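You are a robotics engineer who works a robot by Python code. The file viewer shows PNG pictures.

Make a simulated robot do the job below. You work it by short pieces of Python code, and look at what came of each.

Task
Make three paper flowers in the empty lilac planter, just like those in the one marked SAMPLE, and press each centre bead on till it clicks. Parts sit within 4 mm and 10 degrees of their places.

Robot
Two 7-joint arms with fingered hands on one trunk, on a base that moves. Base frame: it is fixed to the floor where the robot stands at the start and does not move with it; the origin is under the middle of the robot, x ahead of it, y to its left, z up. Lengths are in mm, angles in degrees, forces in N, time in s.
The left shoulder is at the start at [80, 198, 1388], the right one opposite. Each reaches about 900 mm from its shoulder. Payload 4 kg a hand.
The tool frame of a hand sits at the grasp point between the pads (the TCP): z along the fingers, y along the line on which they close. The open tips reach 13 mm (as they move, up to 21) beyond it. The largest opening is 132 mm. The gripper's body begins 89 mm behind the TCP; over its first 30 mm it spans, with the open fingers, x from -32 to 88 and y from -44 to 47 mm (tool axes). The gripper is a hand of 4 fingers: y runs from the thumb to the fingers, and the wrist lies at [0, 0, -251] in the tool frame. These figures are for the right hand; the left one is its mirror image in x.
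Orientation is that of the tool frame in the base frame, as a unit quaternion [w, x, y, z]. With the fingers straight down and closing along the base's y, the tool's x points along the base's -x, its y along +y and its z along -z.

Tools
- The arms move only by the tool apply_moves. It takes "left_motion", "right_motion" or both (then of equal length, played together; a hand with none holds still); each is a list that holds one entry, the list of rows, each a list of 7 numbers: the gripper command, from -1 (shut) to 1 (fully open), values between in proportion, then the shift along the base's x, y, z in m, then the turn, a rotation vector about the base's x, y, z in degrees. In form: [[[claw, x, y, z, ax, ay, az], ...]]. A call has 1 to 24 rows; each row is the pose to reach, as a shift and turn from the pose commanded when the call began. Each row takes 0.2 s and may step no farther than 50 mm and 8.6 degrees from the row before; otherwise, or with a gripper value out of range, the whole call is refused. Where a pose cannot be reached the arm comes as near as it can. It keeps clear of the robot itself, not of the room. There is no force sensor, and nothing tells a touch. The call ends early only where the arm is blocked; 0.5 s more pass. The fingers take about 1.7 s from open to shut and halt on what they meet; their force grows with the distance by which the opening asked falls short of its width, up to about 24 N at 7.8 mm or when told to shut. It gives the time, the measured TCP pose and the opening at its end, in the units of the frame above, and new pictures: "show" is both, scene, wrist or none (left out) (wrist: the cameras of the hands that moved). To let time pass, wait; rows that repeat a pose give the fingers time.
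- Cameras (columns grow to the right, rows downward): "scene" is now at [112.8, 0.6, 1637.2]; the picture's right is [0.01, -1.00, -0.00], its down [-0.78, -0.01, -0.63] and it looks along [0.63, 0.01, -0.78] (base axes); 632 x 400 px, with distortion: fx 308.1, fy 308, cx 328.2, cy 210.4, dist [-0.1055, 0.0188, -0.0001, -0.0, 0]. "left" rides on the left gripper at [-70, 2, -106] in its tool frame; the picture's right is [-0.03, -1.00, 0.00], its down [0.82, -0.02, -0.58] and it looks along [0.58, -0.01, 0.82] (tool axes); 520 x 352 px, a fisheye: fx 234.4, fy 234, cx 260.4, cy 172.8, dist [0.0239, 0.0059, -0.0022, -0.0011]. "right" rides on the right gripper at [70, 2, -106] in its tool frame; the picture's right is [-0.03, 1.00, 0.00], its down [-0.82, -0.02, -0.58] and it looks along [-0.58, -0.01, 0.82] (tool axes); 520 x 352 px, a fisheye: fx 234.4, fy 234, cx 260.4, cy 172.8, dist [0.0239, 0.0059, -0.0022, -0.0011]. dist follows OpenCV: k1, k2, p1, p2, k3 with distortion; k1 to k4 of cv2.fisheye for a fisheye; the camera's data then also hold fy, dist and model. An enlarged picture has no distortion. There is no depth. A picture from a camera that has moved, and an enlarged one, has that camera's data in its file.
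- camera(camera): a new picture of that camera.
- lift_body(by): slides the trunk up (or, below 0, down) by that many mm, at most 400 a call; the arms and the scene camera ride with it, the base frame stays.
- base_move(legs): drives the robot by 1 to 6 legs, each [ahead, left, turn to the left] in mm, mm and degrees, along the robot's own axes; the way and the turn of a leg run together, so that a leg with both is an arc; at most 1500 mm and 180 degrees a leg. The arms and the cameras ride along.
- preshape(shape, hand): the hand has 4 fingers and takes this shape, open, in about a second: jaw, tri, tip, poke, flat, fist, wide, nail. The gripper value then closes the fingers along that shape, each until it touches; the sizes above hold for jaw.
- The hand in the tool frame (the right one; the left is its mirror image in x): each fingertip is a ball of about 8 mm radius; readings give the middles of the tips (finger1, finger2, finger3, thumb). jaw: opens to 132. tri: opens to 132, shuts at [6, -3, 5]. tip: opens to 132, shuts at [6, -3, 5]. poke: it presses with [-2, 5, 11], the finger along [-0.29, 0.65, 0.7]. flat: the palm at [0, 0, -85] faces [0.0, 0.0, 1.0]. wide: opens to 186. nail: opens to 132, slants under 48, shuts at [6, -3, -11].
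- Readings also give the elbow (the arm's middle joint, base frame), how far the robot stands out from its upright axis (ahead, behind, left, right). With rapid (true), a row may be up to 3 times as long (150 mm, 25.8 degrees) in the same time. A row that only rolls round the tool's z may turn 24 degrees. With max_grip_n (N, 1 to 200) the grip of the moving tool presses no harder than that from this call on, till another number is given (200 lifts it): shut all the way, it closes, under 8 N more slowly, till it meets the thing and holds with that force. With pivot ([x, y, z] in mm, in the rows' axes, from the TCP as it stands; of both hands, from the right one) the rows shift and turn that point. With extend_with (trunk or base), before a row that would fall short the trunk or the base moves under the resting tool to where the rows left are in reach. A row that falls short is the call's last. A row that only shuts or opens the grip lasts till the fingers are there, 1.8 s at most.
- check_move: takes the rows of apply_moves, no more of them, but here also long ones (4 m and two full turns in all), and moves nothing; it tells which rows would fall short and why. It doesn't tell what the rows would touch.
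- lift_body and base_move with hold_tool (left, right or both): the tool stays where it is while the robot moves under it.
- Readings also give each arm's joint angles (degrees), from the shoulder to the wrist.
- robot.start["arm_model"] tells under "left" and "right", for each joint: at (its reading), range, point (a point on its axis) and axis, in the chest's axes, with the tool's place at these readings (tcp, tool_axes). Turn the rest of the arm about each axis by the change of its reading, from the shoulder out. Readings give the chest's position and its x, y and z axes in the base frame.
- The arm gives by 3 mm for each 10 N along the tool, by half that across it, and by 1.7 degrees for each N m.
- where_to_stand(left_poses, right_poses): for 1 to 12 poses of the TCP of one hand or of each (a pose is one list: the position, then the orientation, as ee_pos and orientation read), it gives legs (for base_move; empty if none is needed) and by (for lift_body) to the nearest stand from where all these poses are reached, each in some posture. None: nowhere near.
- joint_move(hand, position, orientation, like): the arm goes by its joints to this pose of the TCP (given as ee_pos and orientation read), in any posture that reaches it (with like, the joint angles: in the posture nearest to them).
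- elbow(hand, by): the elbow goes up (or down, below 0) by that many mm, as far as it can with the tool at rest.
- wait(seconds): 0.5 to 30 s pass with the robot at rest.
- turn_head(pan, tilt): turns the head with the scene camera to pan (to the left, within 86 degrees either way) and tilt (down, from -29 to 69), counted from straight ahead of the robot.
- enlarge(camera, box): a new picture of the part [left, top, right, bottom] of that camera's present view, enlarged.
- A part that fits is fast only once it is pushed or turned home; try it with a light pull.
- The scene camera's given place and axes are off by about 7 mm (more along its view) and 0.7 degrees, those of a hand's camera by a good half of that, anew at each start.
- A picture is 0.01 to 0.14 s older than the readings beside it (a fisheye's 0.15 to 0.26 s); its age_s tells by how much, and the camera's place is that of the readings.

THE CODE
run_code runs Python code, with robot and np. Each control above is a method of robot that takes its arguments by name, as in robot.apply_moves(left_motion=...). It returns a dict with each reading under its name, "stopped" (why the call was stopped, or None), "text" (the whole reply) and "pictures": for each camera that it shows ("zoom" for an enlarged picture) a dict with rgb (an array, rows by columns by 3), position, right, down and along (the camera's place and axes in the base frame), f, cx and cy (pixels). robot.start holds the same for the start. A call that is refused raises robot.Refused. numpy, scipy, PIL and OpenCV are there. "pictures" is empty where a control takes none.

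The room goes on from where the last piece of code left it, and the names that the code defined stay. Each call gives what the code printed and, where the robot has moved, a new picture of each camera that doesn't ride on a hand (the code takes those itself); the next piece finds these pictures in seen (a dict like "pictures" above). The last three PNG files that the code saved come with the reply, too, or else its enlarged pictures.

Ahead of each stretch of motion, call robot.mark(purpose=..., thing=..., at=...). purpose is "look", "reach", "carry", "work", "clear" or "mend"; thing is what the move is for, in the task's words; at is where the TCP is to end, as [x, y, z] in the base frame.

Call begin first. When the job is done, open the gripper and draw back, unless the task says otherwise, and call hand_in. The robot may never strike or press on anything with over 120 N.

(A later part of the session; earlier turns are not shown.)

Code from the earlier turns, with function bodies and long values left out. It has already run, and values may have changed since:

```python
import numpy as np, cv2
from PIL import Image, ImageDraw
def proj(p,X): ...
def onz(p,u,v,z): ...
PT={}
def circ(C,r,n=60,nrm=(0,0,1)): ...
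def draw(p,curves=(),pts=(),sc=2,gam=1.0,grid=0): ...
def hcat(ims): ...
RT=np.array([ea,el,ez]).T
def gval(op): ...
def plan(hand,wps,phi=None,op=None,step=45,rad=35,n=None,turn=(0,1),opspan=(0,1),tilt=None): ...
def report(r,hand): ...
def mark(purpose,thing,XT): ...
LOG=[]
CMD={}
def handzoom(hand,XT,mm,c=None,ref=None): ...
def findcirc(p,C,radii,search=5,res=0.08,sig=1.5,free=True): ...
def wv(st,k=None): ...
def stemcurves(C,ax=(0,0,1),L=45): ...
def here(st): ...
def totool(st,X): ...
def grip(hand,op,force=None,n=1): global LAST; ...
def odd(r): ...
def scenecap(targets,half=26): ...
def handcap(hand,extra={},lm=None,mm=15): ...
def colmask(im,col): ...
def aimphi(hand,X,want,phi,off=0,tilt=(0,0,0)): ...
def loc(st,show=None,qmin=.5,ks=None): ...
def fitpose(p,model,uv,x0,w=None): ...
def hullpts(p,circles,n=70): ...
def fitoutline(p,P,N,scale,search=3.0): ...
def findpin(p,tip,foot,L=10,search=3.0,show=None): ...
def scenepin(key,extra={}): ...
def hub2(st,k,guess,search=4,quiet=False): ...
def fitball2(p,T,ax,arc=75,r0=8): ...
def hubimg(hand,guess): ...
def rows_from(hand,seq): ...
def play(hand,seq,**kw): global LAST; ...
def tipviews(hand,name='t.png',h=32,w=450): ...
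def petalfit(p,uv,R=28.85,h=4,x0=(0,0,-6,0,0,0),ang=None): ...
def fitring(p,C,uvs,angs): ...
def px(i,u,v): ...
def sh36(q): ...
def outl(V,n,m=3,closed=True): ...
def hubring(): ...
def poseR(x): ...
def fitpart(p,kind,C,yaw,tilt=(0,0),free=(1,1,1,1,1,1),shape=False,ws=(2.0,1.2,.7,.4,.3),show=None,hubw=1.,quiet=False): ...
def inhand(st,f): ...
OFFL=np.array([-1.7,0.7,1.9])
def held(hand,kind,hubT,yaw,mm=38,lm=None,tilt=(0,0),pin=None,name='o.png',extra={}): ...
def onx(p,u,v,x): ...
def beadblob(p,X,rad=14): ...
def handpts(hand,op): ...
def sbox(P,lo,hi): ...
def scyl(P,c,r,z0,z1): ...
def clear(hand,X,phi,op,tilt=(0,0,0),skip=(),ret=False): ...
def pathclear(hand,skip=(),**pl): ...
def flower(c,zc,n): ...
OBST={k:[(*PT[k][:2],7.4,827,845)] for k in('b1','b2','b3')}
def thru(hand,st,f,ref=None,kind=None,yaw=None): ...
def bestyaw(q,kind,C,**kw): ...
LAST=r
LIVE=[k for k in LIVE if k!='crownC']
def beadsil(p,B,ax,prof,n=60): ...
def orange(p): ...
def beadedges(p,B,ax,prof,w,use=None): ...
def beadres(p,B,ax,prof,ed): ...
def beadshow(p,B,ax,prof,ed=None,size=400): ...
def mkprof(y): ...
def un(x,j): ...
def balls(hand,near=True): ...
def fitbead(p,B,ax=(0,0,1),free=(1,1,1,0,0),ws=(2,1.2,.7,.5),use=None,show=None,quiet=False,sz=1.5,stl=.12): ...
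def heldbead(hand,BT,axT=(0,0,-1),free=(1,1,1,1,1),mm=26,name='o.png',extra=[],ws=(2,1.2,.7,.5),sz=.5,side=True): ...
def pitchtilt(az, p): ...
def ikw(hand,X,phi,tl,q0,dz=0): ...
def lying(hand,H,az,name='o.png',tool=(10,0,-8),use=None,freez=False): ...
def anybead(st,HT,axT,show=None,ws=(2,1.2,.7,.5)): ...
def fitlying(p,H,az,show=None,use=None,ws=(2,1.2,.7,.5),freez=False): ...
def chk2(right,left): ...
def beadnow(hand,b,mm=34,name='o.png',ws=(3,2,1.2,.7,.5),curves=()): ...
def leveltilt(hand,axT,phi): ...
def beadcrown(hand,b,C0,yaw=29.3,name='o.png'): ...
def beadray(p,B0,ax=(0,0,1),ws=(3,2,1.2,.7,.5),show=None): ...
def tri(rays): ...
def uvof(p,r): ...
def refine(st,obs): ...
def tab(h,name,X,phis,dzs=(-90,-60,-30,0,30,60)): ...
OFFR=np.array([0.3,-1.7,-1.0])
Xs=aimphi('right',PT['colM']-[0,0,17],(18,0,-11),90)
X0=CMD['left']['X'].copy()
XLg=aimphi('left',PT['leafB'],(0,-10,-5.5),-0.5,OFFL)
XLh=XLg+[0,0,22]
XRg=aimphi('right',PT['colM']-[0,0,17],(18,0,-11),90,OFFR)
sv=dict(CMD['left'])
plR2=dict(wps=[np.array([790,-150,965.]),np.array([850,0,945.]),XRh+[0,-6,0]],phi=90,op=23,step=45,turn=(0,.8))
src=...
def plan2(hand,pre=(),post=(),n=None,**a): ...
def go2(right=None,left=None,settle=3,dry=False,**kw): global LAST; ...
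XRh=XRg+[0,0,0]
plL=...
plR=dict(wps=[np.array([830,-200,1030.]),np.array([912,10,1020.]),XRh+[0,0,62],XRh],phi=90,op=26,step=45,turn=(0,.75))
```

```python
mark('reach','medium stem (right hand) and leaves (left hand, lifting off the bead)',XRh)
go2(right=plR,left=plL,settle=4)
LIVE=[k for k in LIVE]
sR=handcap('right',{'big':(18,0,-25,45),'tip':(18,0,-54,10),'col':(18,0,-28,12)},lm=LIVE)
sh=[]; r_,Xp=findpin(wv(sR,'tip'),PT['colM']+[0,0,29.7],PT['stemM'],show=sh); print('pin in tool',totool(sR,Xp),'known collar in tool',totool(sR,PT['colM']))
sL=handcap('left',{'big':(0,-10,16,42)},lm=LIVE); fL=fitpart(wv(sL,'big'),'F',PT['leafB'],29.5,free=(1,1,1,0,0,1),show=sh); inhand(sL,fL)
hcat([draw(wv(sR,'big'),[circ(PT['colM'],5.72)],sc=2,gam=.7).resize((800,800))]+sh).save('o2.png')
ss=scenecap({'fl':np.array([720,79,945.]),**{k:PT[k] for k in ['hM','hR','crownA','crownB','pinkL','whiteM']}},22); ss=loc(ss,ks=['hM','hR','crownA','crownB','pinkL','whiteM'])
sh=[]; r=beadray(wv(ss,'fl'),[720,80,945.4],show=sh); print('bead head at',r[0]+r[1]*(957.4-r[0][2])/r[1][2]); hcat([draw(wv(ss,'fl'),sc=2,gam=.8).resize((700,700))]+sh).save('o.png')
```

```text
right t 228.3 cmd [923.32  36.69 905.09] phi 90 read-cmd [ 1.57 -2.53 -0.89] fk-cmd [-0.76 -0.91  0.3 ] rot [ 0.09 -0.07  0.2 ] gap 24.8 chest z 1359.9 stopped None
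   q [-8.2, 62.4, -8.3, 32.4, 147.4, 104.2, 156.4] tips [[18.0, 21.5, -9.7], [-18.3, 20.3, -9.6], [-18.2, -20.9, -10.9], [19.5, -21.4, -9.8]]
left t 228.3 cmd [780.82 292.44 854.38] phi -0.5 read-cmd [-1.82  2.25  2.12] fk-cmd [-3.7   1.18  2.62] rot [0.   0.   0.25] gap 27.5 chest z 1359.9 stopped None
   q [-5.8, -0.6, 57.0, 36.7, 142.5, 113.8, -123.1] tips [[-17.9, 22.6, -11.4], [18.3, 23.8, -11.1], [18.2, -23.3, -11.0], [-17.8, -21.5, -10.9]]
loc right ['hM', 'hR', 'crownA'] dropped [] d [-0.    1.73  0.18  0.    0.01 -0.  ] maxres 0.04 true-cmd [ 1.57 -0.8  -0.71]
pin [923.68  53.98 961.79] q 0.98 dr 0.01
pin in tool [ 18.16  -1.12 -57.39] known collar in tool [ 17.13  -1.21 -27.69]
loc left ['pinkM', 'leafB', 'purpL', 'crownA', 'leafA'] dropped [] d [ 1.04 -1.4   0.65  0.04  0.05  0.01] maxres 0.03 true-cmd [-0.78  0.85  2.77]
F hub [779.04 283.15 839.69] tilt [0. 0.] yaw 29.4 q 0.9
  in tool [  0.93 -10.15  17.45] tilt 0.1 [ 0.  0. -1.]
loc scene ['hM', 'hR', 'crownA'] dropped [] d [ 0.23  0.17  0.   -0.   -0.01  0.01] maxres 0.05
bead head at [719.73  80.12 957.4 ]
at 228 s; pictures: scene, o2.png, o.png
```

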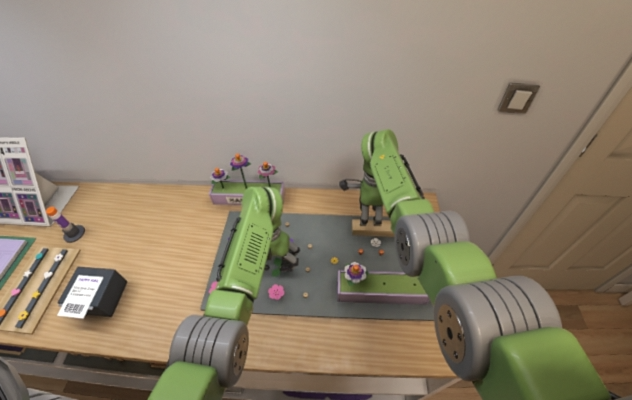

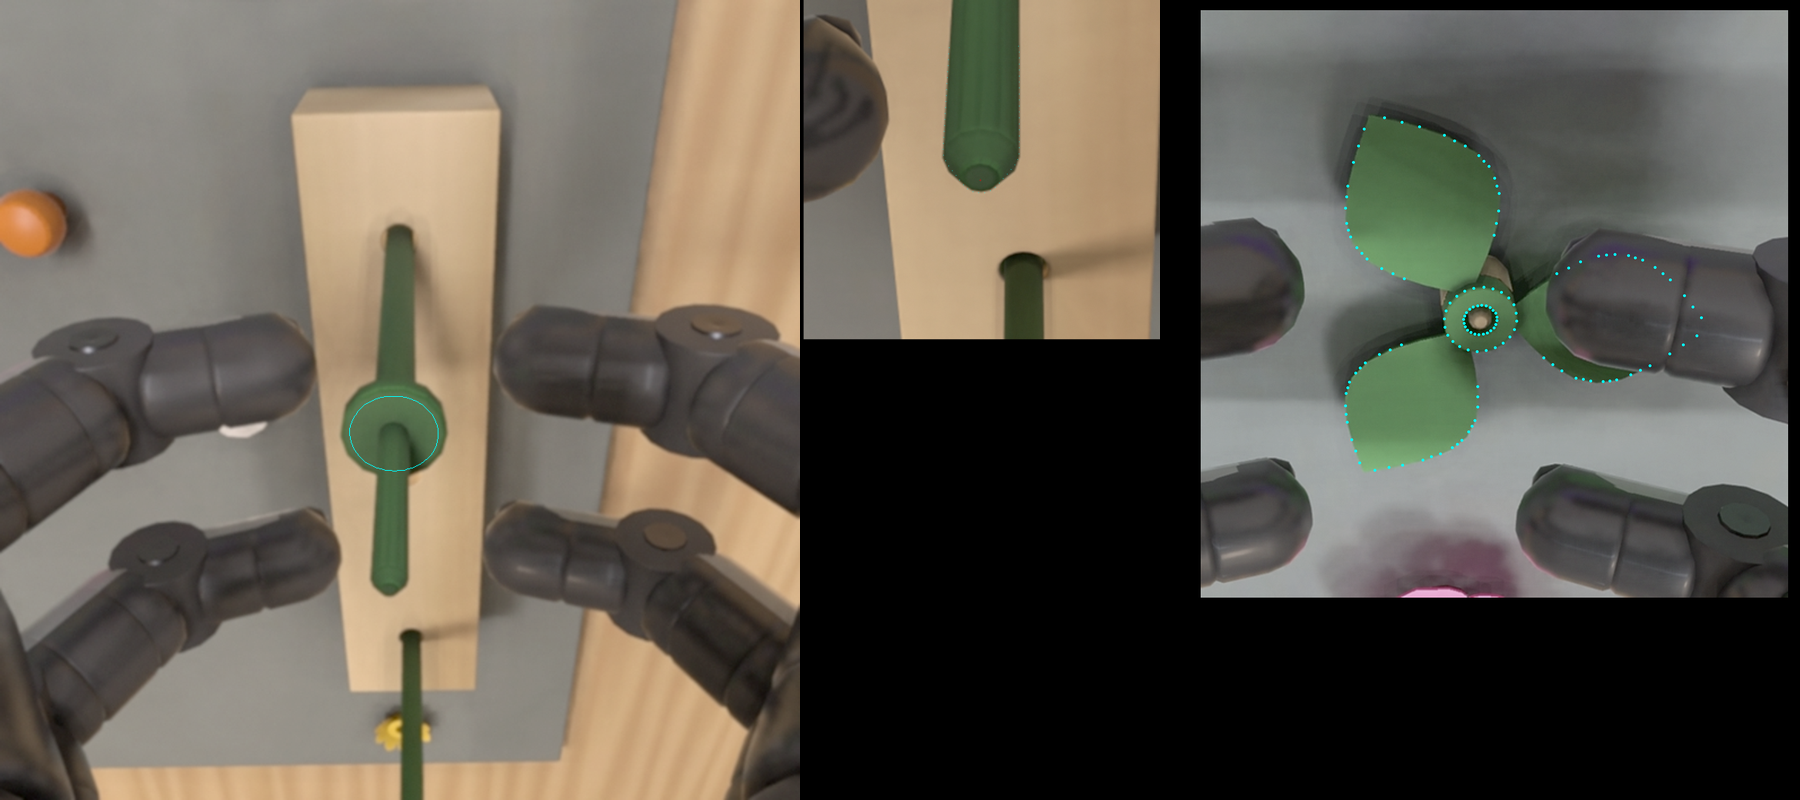

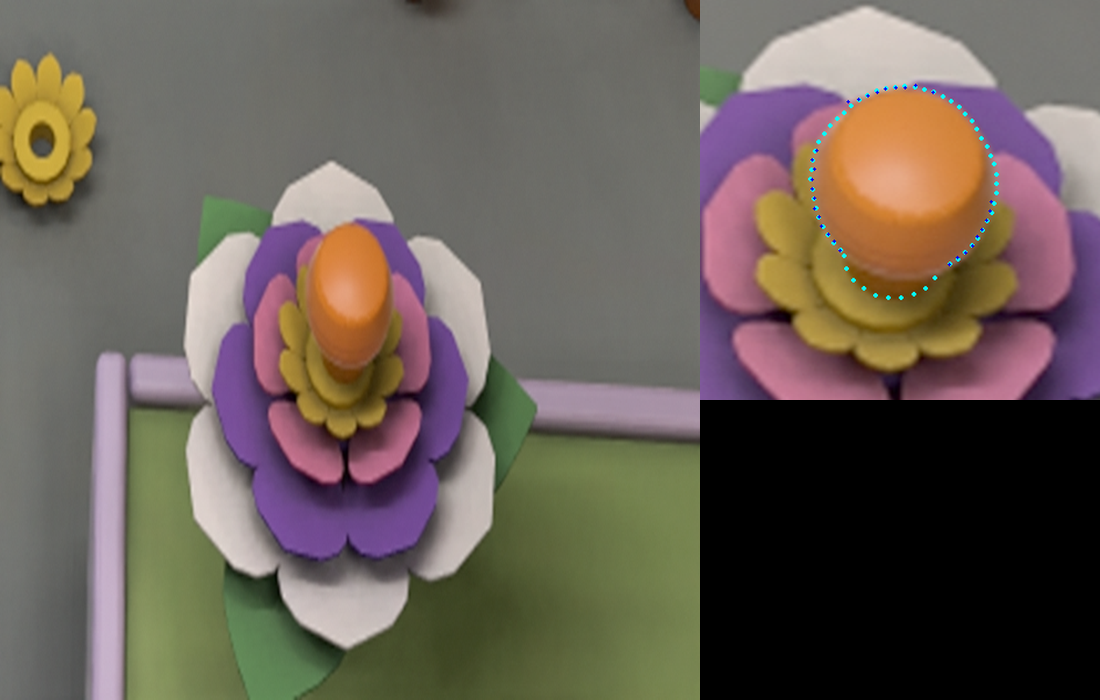

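```python
XR1=CMD['right']['X']+[-1.3,-1.0,-0.2]
XL1=aimphi('left',PT['leafB'],(0,-10,-5.5),-0.5,np.array([-1.2,0.7,2.3]))
mark('reach','medium stem (right hand) and leaves (left hand)',XR1)
go2(right=dict(wps=[XR1],op=13),left=dict(wps=[XL1],op=29,step=9),settle=3)
sR=handcap('right',{'big':(18,0,-25,45),'tip':(18,0,-54,10),'col':(18,0,-28,12)},lm=LIVE)
sh=[]; fcol=findcirc(wv(sR,'col'),PT['colM'],[6.5],search=3); print('collar',fcol['X'],fcol['r'],fcol['q'],'in tool',totool(sR,fcol['X']))
sL=handcap('left',{'big':(0,-10,-5,46)},lm=[k for k in LIVE if k!='leafB']); fL=fitpart(wv(sL,'big'),'F',PT['leafB'],29.5,free=(1,1,1,0,0,1)); inhand(sL,fL)
hcat([draw(wv(sR,'big'),[circ(fcol['X'],6.5)],sc=2,gam=.7).resize((900,900)),draw(wv(sL,'big'),sc=2,gam=.7).resize((900,900))]).save('o2.png')
```

```text
right t 229.7 cmd [922.02  35.69 904.89] phi 90 read-cmd [ 0.34 -1.43 -1.79] fk-cmd [-0.95 -1.42 -0.01] rot [ 0.09 -0.07  0.2 ] gap 12.3 chest z 1359.9 stopped None
   q [-8.1, 61.1, -7.7, 34.0, 146.8, 105.4, 155.8] tips [[18.3, 13.2, -10.6], [-18.2, 13.8, -11.8], [-17.4, -13.6, -12.0], [18.9, -14.1, -11.5]]
left t 229.7 cmd [780.32 292.44 831.98] phi -0.5 read-cmd [-1.95 -0.23  1.22] fk-cmd [-3.37  1.77  1.55] rot [-0.11 -0.02  0.25] gap 27.5 chest z 1359.9 stopped None
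   q [-5.7, 0.8, 52.9, 36.4, 144.8, 109.4, -120.9] tips [[-17.9, 22.6, -11.4], [18.3, 23.8, -11.1], [18.2, -23.3, -11.0], [-17.8, -21.5, -10.9]]
loc right ['hM', 'hR', 'crownA', 'crownB'] dropped [] d [-0.06 -0.34  0.33 -0.01 -0.02  0.04] maxres 0.06 true-cmd [ 0.28 -1.77 -1.46]
collar [922.75  52.97 932.09] [6.65] 0.3472222222222222 in tool [ 19.08   0.55 -28.64]
loc left ['pinkM', 'crownA', 'leafA'] dropped [] d [1.33 0.27 0.35 0.11 0.07 0.01] maxres 0.03 true-cmd [-0.62  0.04  1.57]
F hub [779.14 283.17 839.83] tilt [0. 0.] yaw 29.4 q 0.9
  in tool [ 0.52 -9.3  -6.28] tilt 0.1 [ 0.  0. -1.]
at 230 s; pictures: scene, o2.png
```

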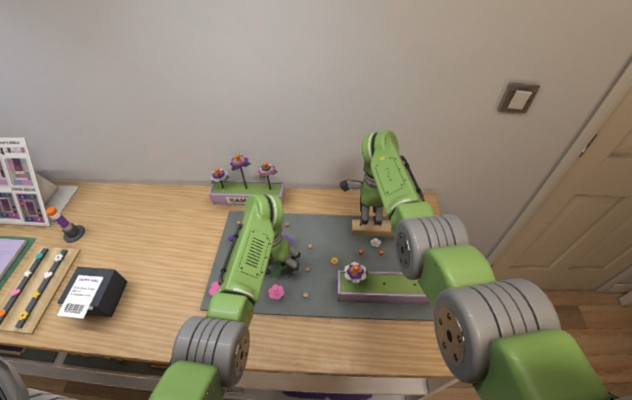

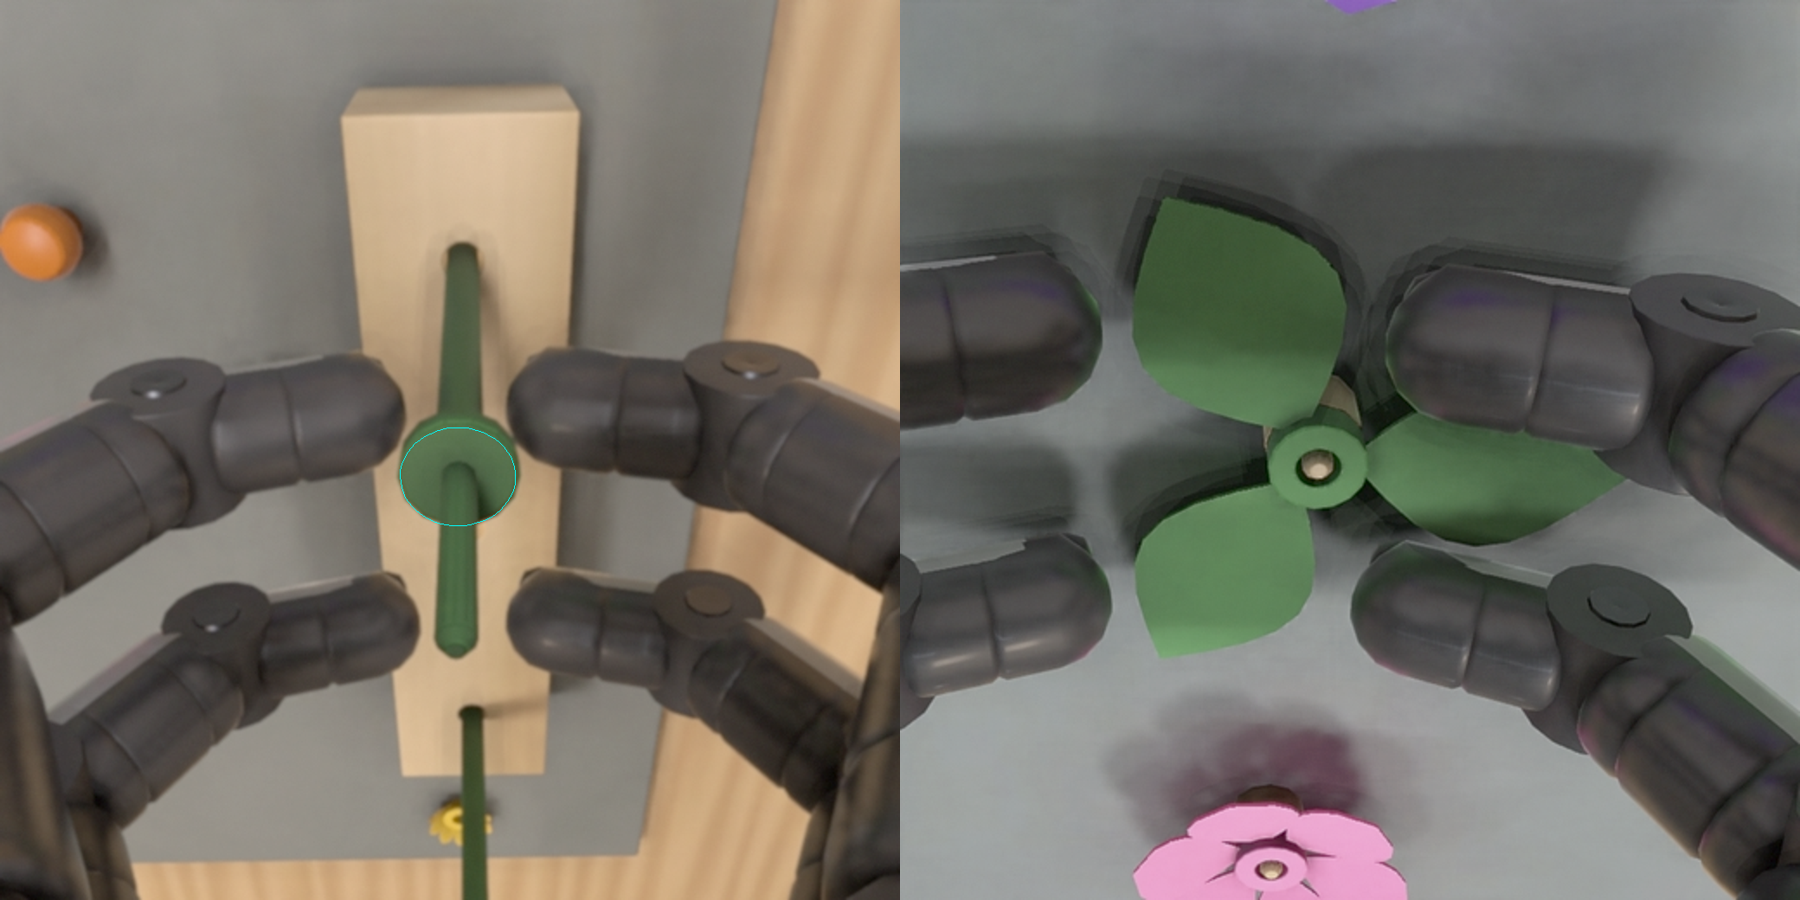

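```python
mark('reach','medium stem',CMD['right']['X']); grip('right',0,5)
mark('reach','leaves',CMD['left']['X']); grip('left',11,3)
sR=handcap('right',{'big':(18,0,-25,45),'tip':(18,0,-54,10),'col':(18,0,-28,12)},lm=LIVE)
sL=handcap('left',{'big':(0,-10,-5,46)},lm=[k for k in LIVE if k!='leafB']); fL=fitpart(wv(sL,'big'),'F',PT['leafB'],29.5); inhand(sL,fL)
hcat([draw(wv(sR,'big'),[circ(fcol['X'],6.5)],sc=2,gam=.7).resize((900,900)),draw(wv(sL,'big'),sc=2,gam=.7).resize((900,900))]).save('o2.png')
```

```text
right t 231.4 cmd [922.02  35.69 904.89] phi 90 read-cmd [ 0.44 -1.41 -1.89] fk-cmd [-1.1  -1.63 -0.87] rot [ 0.09 -0.07  0.2 ] gap 1.6 chest z 1359.9 stopped None
   q [-8.1, 61.1, -7.8, 34.0, 146.8, 105.3, 155.8] tips [[18.7, 7.7, -10.8], [-18.1, 6.3, -11.8], [-18.0, -6.3, -10.9], [18.0, -8.4, -10.6]]
left t 232.5 cmd [780.32 292.44 831.98] phi -0.5 read-cmd [-1.79 -0.08  1.42] fk-cmd [-3.03  1.54  2.29] rot [-0.11 -0.02  0.25] gap 17.9 chest z 1359.9 stopped None
   q [-5.7, 0.8, 53.0, 36.4, 144.8, 109.5, -120.9] tips [[-17.9, 15.5, -12.2], [17.5, 16.1, -11.0], [18.1, -15.3, -11.4], [-17.5, -16.3, -12.1]]
loc right ['hM', 'hR', 'crownA', 'crownB'] dropped [] d [-0.42 -0.53  0.44 -0.01 -0.04  0.03] maxres 0.03 true-cmd [ 0.11 -1.91 -1.45]
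loc left ['pinkM', 'crownA', 'leafA'] dropped [] d [1.12 0.01 0.67 0.11 0.05 0.01] maxres 0.03 true-cmd [-0.67 -0.06  2.09]
F hub [778.83 283.59 840.55] tilt [-7.7 -0.8] yaw 28.9 q 0.83
  in tool [ 0.79 -8.79 -6.49] tilt 7.8 [ 0.01  0.13 -0.99]
at 232 s; pictures: scene, o2.png
```

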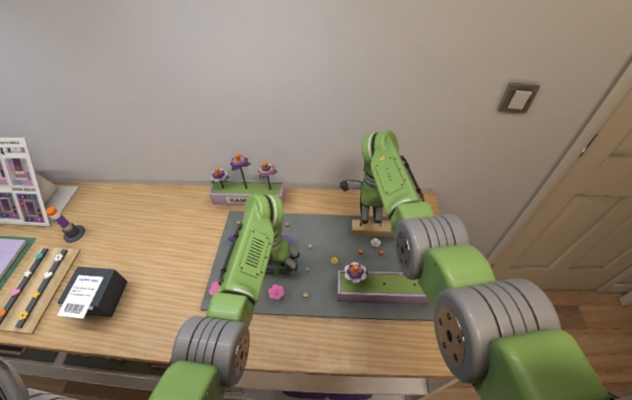

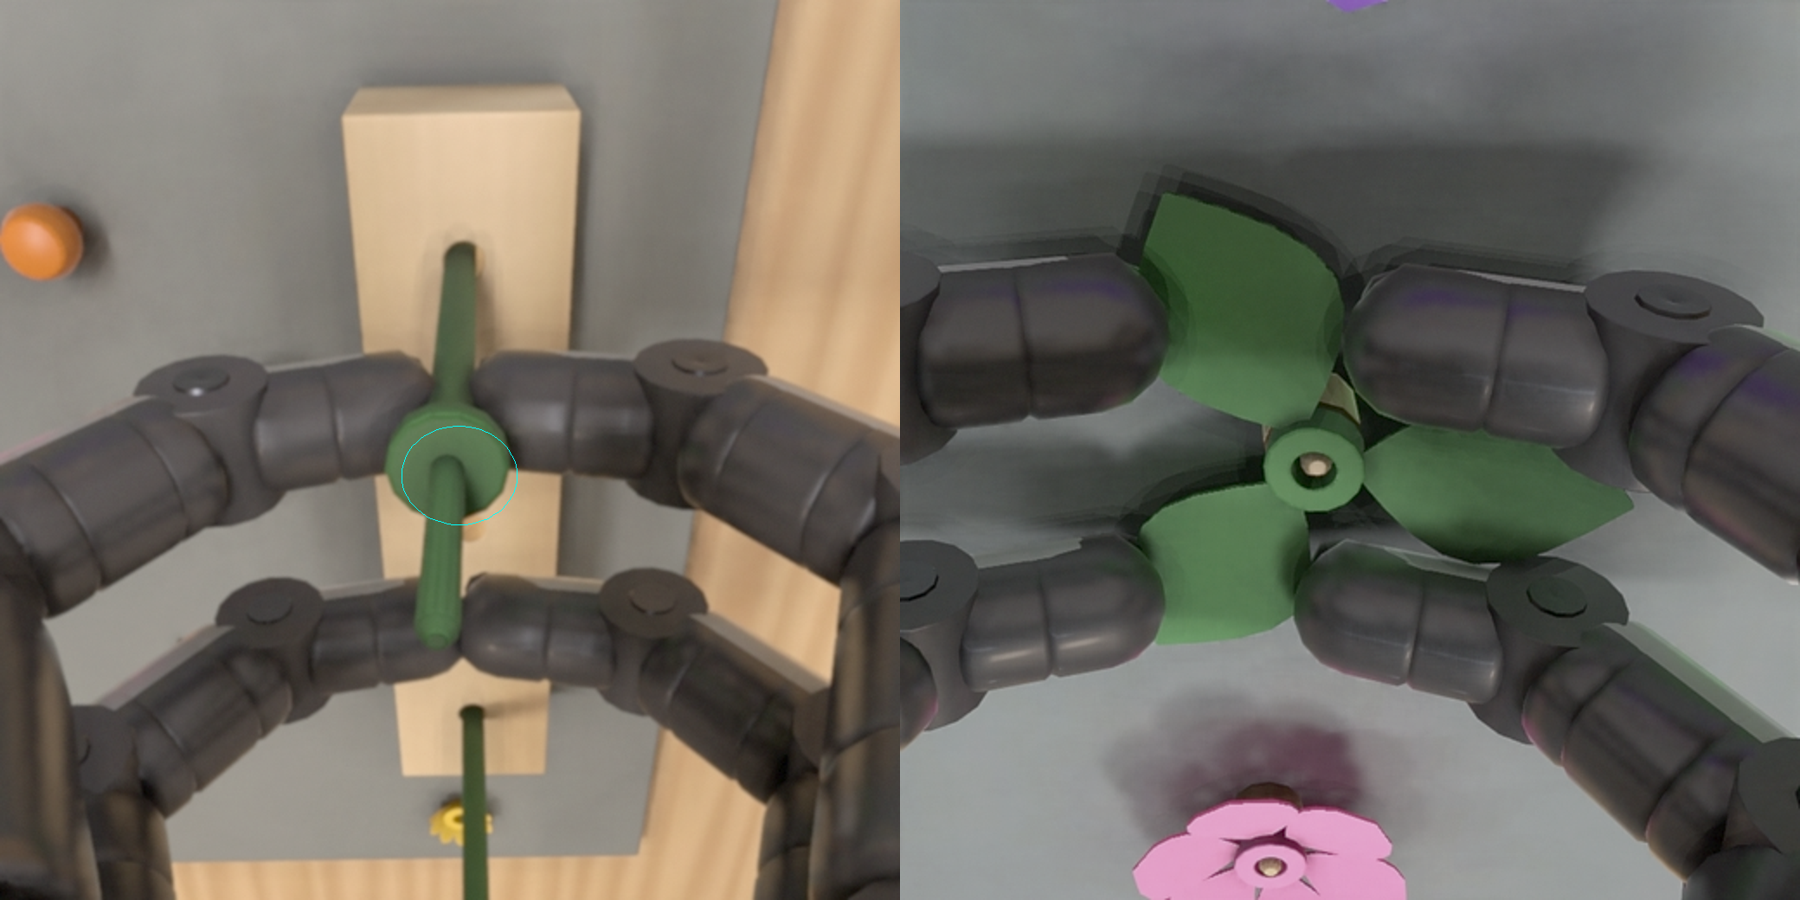

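```python
OBST.pop('stemM',None)
XR0=CMD['right']['X'].copy(); XRv=aimphi('right',PT['hR']+[0,0,7],(18.3,0,76.3),90,OFFR); print(XRv)
plR=dict(pre=[(XR0+[0,0,d],0) for d in(6,16,28)],wps=[XR0+[0,0,62],np.r_[XRv[:2],978],XRv],step=32,rad=22)
plL=dict(wps=[CMD['left']['X']+[0,0,4]])
pathclear('right',wps=plR['wps'],rad=22,step=32)
mark('carry','medium stem',XRv); go2(right=plR,left=plL,settle=4)
sR=handcap('right',{'big':(18,0,45,50),'end':(18,0,78,14),'col':(18,0,-28,12)},lm=LIVE)
sL=handcap('left',{'big':(0,-10,-5,46)},lm=[k for k in LIVE if k!='leafB']); fL=fitpart(wv(sL,'big'),'F',PT['leafB']+[0,0,3],29.5,tilt=(-3,0)); inhand(sL,fL)
hcat([draw(wv(sR,'end'),[circ(PT['hR'],3.42)],sc=2,gam=.7).resize((900,900)),draw(wv(sL,'big'),sc=2,gam=.7).resize((900,900))]).save('o2.png')
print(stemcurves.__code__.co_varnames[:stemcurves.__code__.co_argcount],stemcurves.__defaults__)
```

```text
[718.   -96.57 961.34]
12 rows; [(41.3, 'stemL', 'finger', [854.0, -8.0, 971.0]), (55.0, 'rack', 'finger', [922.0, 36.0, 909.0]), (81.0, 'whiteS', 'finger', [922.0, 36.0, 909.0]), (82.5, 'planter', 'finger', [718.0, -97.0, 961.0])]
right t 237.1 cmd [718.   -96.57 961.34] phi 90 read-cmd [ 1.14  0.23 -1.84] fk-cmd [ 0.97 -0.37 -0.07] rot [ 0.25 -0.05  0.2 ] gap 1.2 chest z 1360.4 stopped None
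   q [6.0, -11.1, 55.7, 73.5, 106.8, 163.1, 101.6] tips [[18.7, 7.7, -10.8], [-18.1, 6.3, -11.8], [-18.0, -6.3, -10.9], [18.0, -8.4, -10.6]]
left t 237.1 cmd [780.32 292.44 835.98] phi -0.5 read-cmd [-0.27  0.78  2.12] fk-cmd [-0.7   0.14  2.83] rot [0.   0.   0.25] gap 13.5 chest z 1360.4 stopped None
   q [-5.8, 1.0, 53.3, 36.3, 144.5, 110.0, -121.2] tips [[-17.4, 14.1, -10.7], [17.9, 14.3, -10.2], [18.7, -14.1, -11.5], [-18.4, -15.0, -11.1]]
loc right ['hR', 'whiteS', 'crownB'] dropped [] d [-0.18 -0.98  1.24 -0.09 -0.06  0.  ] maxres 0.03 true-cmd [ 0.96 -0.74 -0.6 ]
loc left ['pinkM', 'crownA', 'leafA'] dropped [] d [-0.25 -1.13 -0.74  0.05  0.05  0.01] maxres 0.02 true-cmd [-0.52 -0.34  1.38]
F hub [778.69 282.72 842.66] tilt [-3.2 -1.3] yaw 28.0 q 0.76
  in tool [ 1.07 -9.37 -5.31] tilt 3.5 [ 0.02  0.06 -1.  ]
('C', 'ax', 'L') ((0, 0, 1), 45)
at 237 s; pictures: scene, o2.png
```

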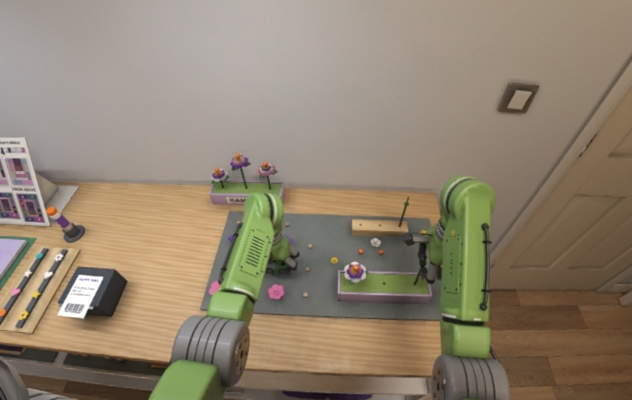

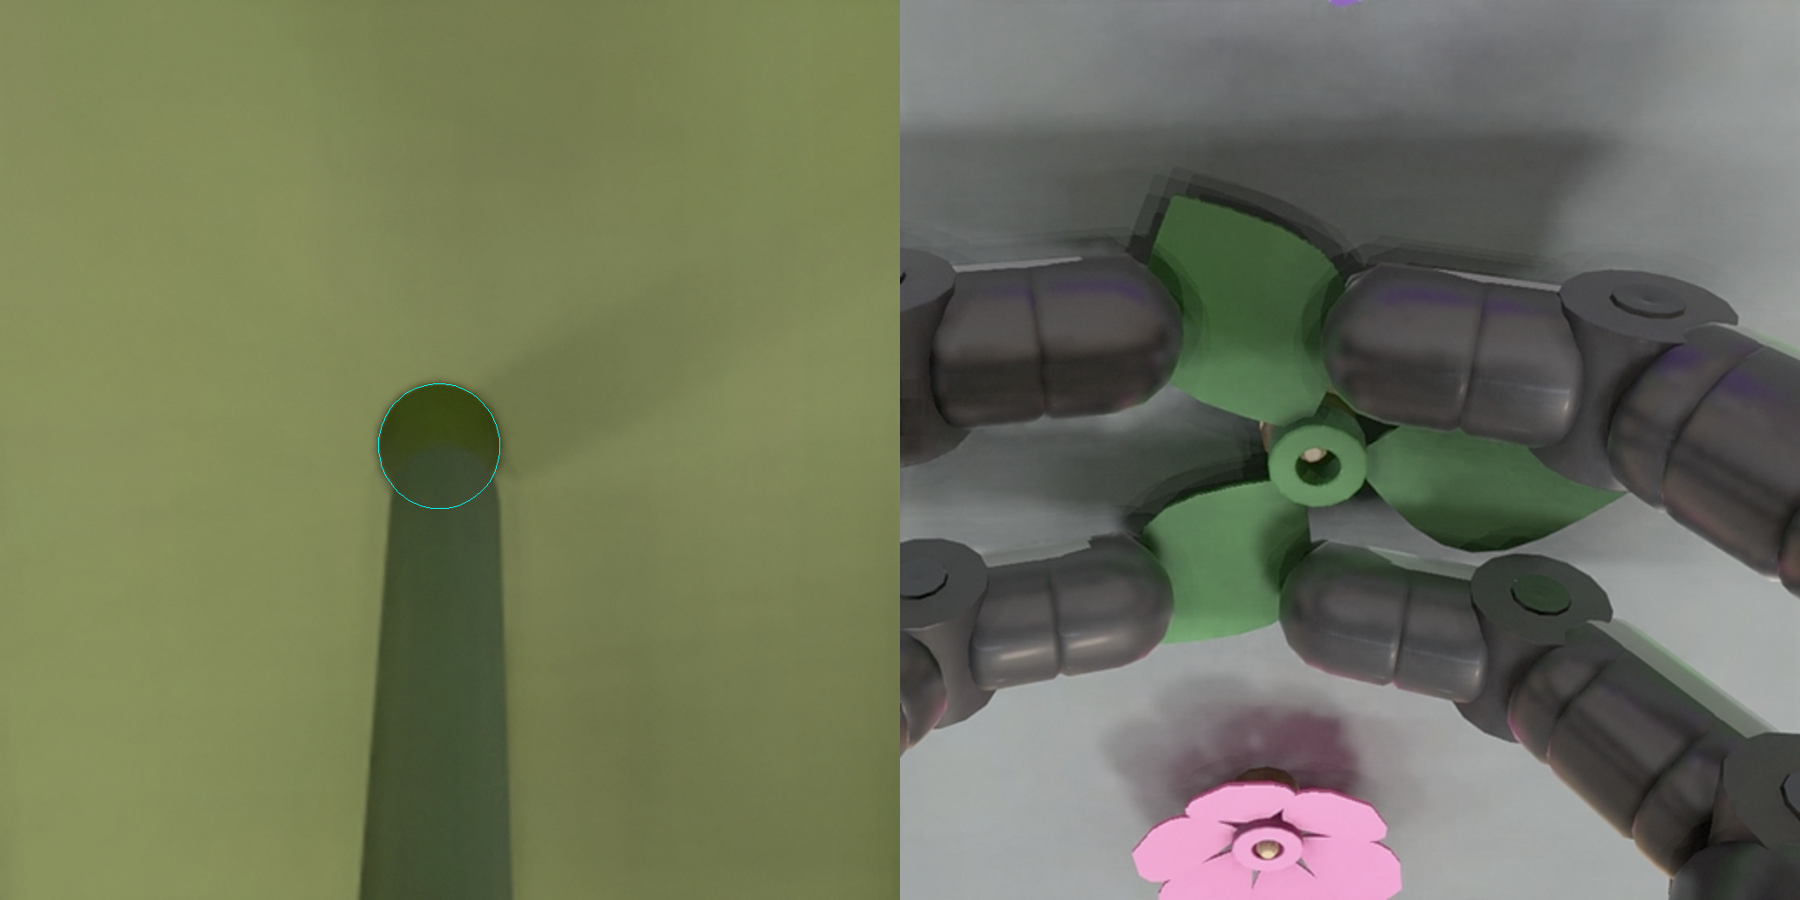

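```python
def findend(p,end,top,L=14,search=2.5,show=None,r=2.95,ch=0.0):
    end=np.array(end,float); ax=np.array(top,float)-end; ax/=np.linalg.norm(ax)
    cs=[circ(end,r-ch,24,ax),circ(end+ax*ch,r,24,ax),circ(end+ax*L,r,24,ax)]
    P,N=hullpts(p,cs); u0=proj(p,end); u1=proj(p,end+ax*L); e=(u1-u0)/np.linalg.norm(u1-u0); keep=N@e<0.3; P,N=P[keep],N[keep]
    scale=np.linalg.norm(proj(p,end+p['right'])-u0); d,q,dr=fitoutline(p,P,N,scale,search); uv=u0+d
    if show is not None:
        im=draw(p,pts=[uv],sc=3,gam=.55); D=ImageDraw.Draw(im)
        for x,y in (P+d+.5)*3-.5: D.ellipse([x-1,y-1,x+1,y+1],fill='cyan')
        h=11*scale*3; c=uv*3; show.append(im.crop((c[0]-h,c[1]-h,c[0]+h,c[1]+h)).resize((600,600),Image.LANCZOS))
    X=onz(p,*uv,end[2]); dd=X-p['position']; print('end',X.round(2),'q',round(q,2),'dr',round(dr,2)); return (p['position'],dd/np.linalg.norm(dd))
def stemnow(st,hole,Lb,pinch=28.6):
    P,R=here(st); sh=[]
    top=P+R@[18.3,0.6,-11]; end=P+R@[18.3,0.6,Lb-pinch]
    r1=findend(wv(st,'end'),end,top,show=sh)
    ks=[k for k in ['hM','hR','crownA','crownB','whiteS','pinkL','pinkM','leafA'] if k!=hole and k in LIVE]
    ss=scenecap({'e':PT[hole]+[0,0,6],**{k:PT[k] for k in ks}},20); ss=loc(ss,ks=ks)
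    r2=findend(wv(ss,'e'),end,top,show=sh); X,res=tri([r1,r2]); print('end',X.round(2),res,'end-hole',(X-PT[hole]).round(2),'in tool',totool(st,X).round(2),'lean deg',np.degrees((top-X)[:2]/(top-X)[2]).round(1))
    sh.append(draw(wv(ss,'e'),[circ(PT[hole],3.42)],sc=2,gam=.7).resize((600,600)))
    hcat(sh).save('o2.png'); return X
E=stemnow(sR,'hR',105)
```

```text
end [718.7  -77.52 884.36] q 0.6 dr -0.05
loc scene ['hM', 'crownA', 'whiteS', 'pinkM'] dropped [] d [ 0.18  0.03 -0.02 -0.   -0.01  0.01] maxres 0.04
end [719.26 -80.38 884.36] q 0.5 dr -0.07
end [718.62 -78.62 885.48] [1.36, 1.36] end-hole [0.32 1.34 8.45] in tool [18.57 -0.42 75.28] lean deg [ 0.6 -0.3]
at 237 s; pictures: o2.png
```

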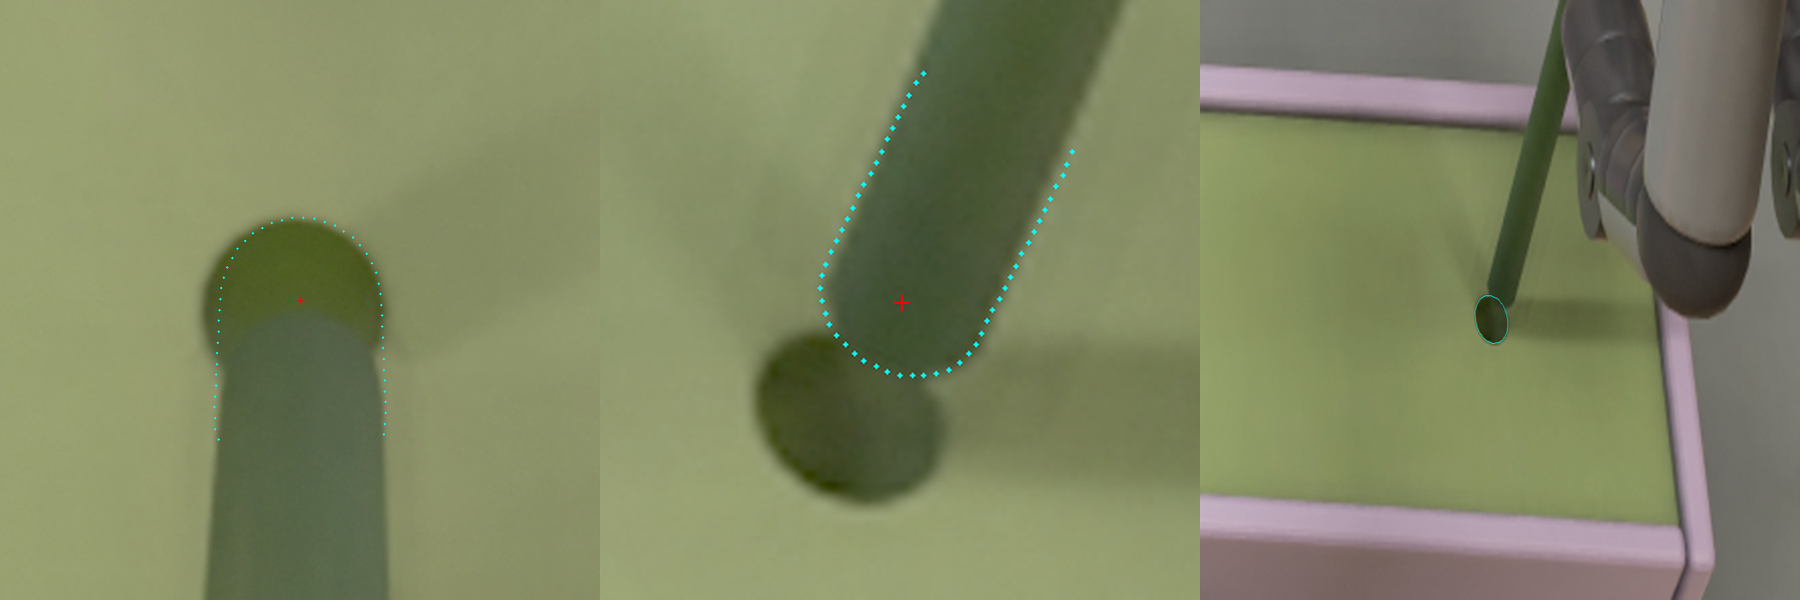

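```python
X1=CMD['right']['X']+[-0.1,0.5,-5.5]
mark('carry','medium stem',X1-[0,0,32]); go2(right=dict(wps=[X1]),settle=2)
sR=handcap('right',{'big':(18,0,45,50),'end':(18,0,78,12)},lm=LIVE); P,R=here(sR); E=P+R@[18.1,0.0,76.3]
ss=scenecap({'e':PT['hR']+[0,0,3],**{k:PT[k] for k in ['hM','crownA','whiteS','pinkM']}},20); ss=loc(ss,ks=['hM','crownA','whiteS','pinkM'])
print('predicted end-hole',E-PT['hR']); cv=[circ(PT['hR'],3.42),circ(E+[0,0,1],2.95)]
hcat([draw(wv(sR,'end'),cv,sc=2,gam=.55).resize((900,900)),draw(wv(ss,'e'),cv,sc=3,gam=.6).resize((800,1100))]).save('o2.png')
```

```text
right t 237.8 cmd [717.9  -96.07 955.84] phi 90 read-cmd [-0.2  -0.69 -1.14] fk-cmd [ 0.33 -0.98  0.24] rot [ 0.09 -0.07  0.2 ] gap 1.2 chest z 1360.4 stopped None
   q [6.0, -10.6, 53.6, 74.9, 107.7, 162.1, 102.5] tips [[18.7, 7.7, -10.8], [-18.1, 6.3, -11.8], [-18.0, -6.3, -10.9], [18.0, -8.4, -10.6]]
loc right ['hR', 'whiteS', 'crownB'] dropped [] d [ 0.68 -0.78  0.06  0.02 -0.02 -0.02] maxres 0.03 true-cmd [ 0.48 -1.46 -1.07]
loc scene ['hM', 'crownA', 'whiteS', 'pinkM'] dropped [] d [ 0.18 -0.01 -0.03 -0.   -0.01  0.01] maxres 0.03
predicted end-hole [0.14 0.65 1.46]
at 238 s; pictures: scene, o2.png
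```

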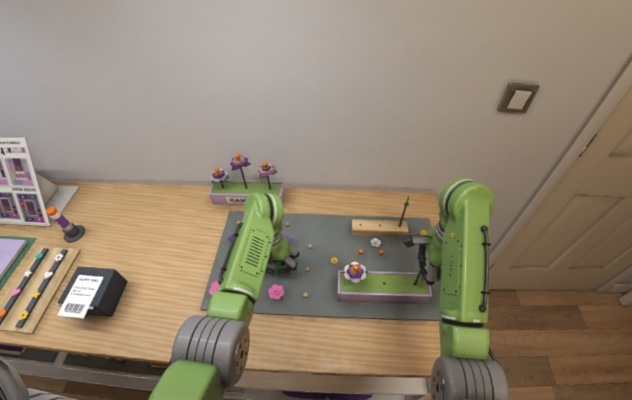

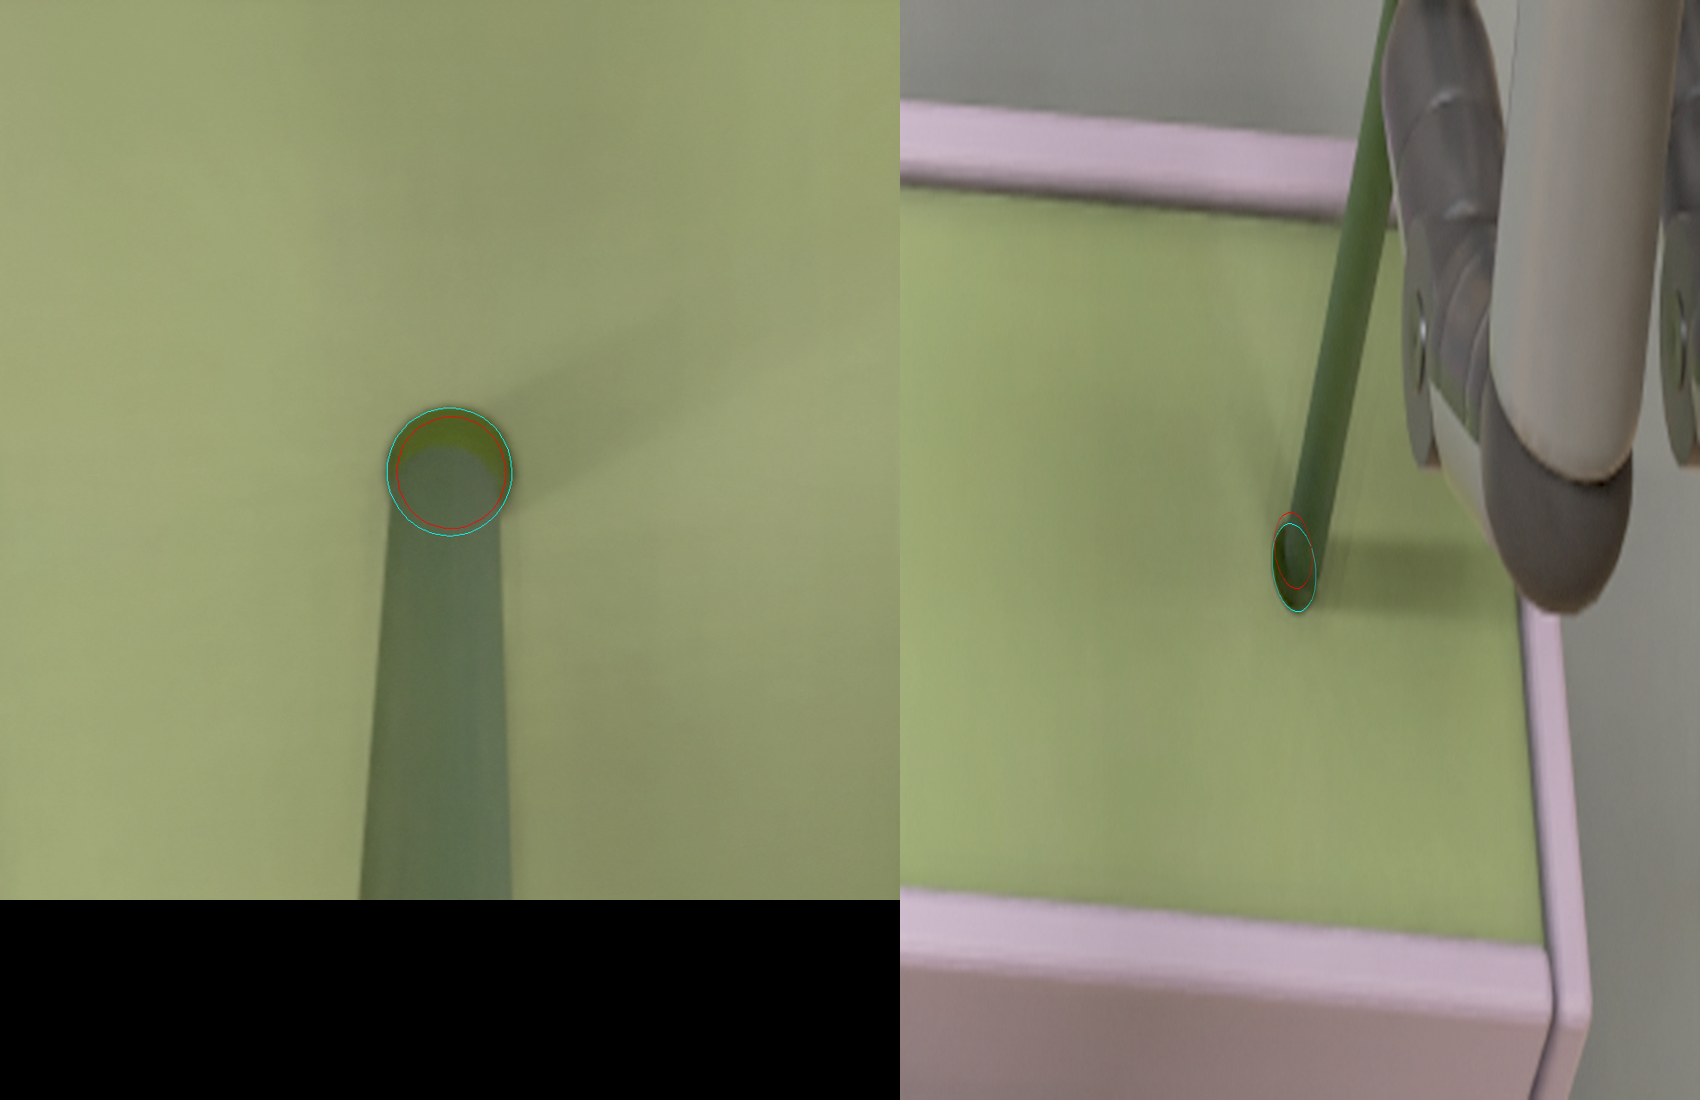

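```python
X0=CMD['right']['X'].copy()
play('right',[(X0+d,90,0) for d in([.3,1.3,-.3],[.3,1.3,-2],[.3,1.3,-5],[.3,1.2,-8])])
sR=handcap('right',{'big':(18,0,45,50),'end':(18,0,70,12),'col':(18,0,-28,12)},lm=LIVE); P,R=here(sR)
hcat([draw(wv(sR,'end'),[circ(PT['hR'],3.42)],sc=2,gam=.55).resize((800,800)),draw(wv(sR,'col'),[circ(P+R@[18.3,0,-28.6],6.5)],sc=2,gam=.55).resize((800,800))]).save('o2.png')
```

```text
right t 238.9 cmd [718.2  -94.87 947.84] phi 90 read-cmd [ 1.42 -1.33 -2.14] fk-cmd [-1.65 -0.59 -0.77] rot [0.16 0.02 0.2 ] gap 1.2 chest z 1363.6 stopped None
   q [5.8, -10.0, 50.8, 75.8, 111.3, 158.1, 106.4] tips [[18.7, 7.7, -10.8], [-18.1, 6.3, -11.8], [-18.0, -6.3, -10.9], [18.0, -8.4, -10.6]]
loc right ['hR', 'whiteS', 'crownB'] dropped [] d [-1.13  0.05  2.26  0.01 -0.06 -0.01] maxres 0.02 true-cmd [ 0.29 -1.27  0.13]
at 239 s; pictures: scene, o2.png
```

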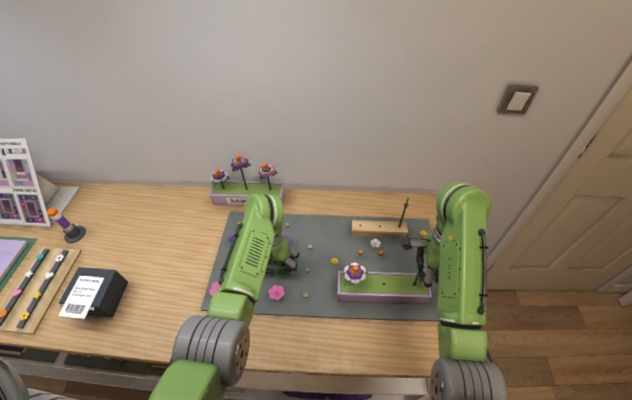

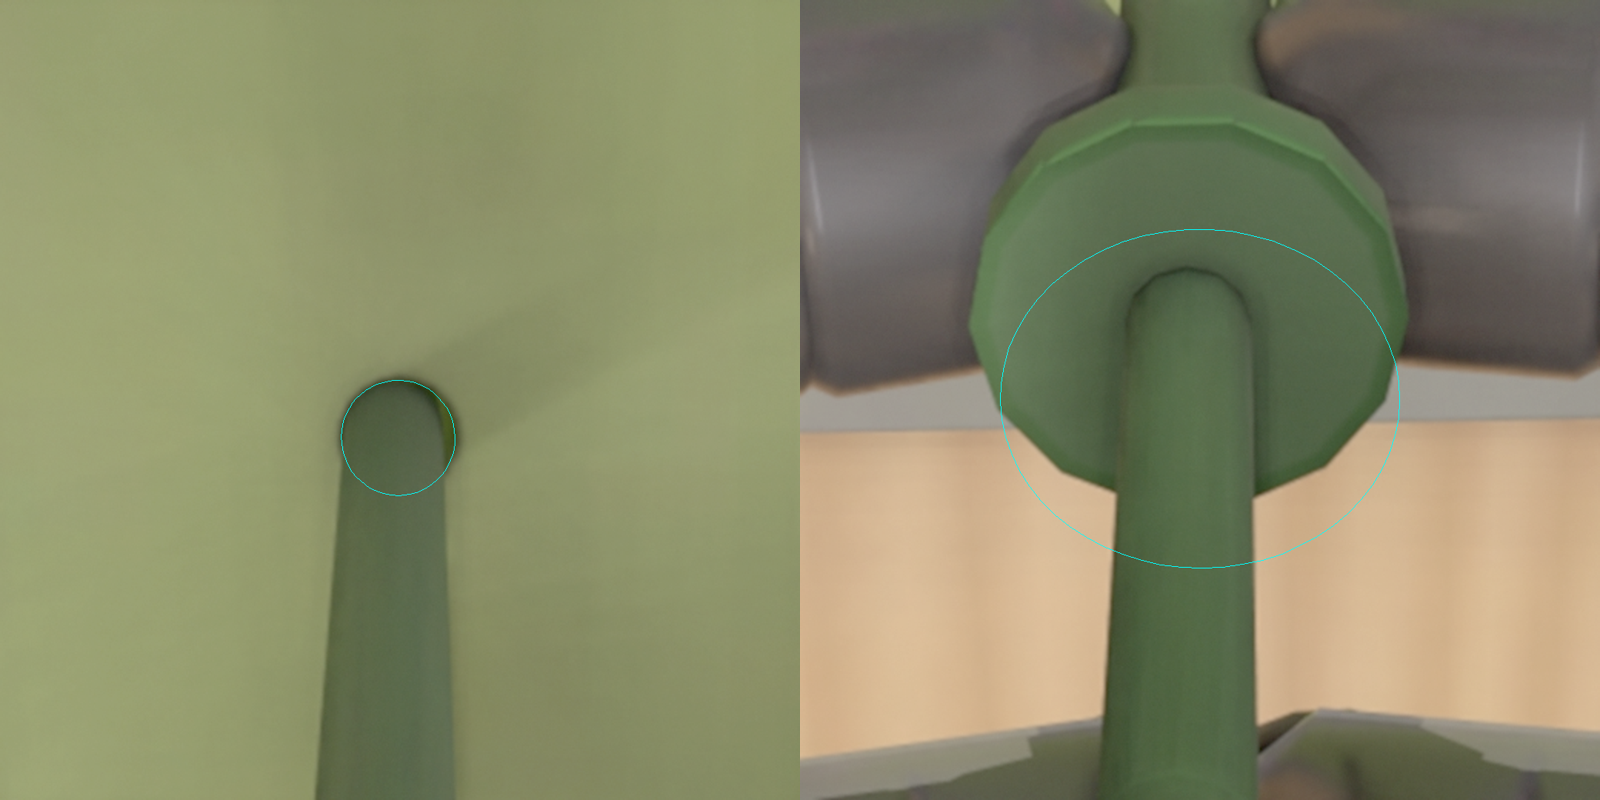

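```python
sR['z']['tip']=handzoom('right',P+R@[22,0,-56],10); sh=[]
r_,Xp=findpin(wv(sR,'tip'),P+R@[22.5,0,-58.3],P+R@[16.4,0,76],show=sh); print('pin in tool',totool(sR,Xp))
fcol=findcirc(wv(sR,'col'),P+R@[21.3,0.3,-28.6],[6.75],search=2); print('collar',fcol['X'],fcol['r'],fcol['q'],'in tool',totool(sR,fcol['X']))
hcat(sh+[fcol['im']]).save('o2.png')
```

```text
pin [ 718.37  -70.53 1006.31] q 0.69 dr -0.04
pin in tool [ 25.73  -0.03 -58.29]
collar [718.17 -74.74 976.61] [6.98] 0.7777777777777778 in tool [ 21.46  -0.25 -28.6 ]
at 239 s; pictures: o2.png
```

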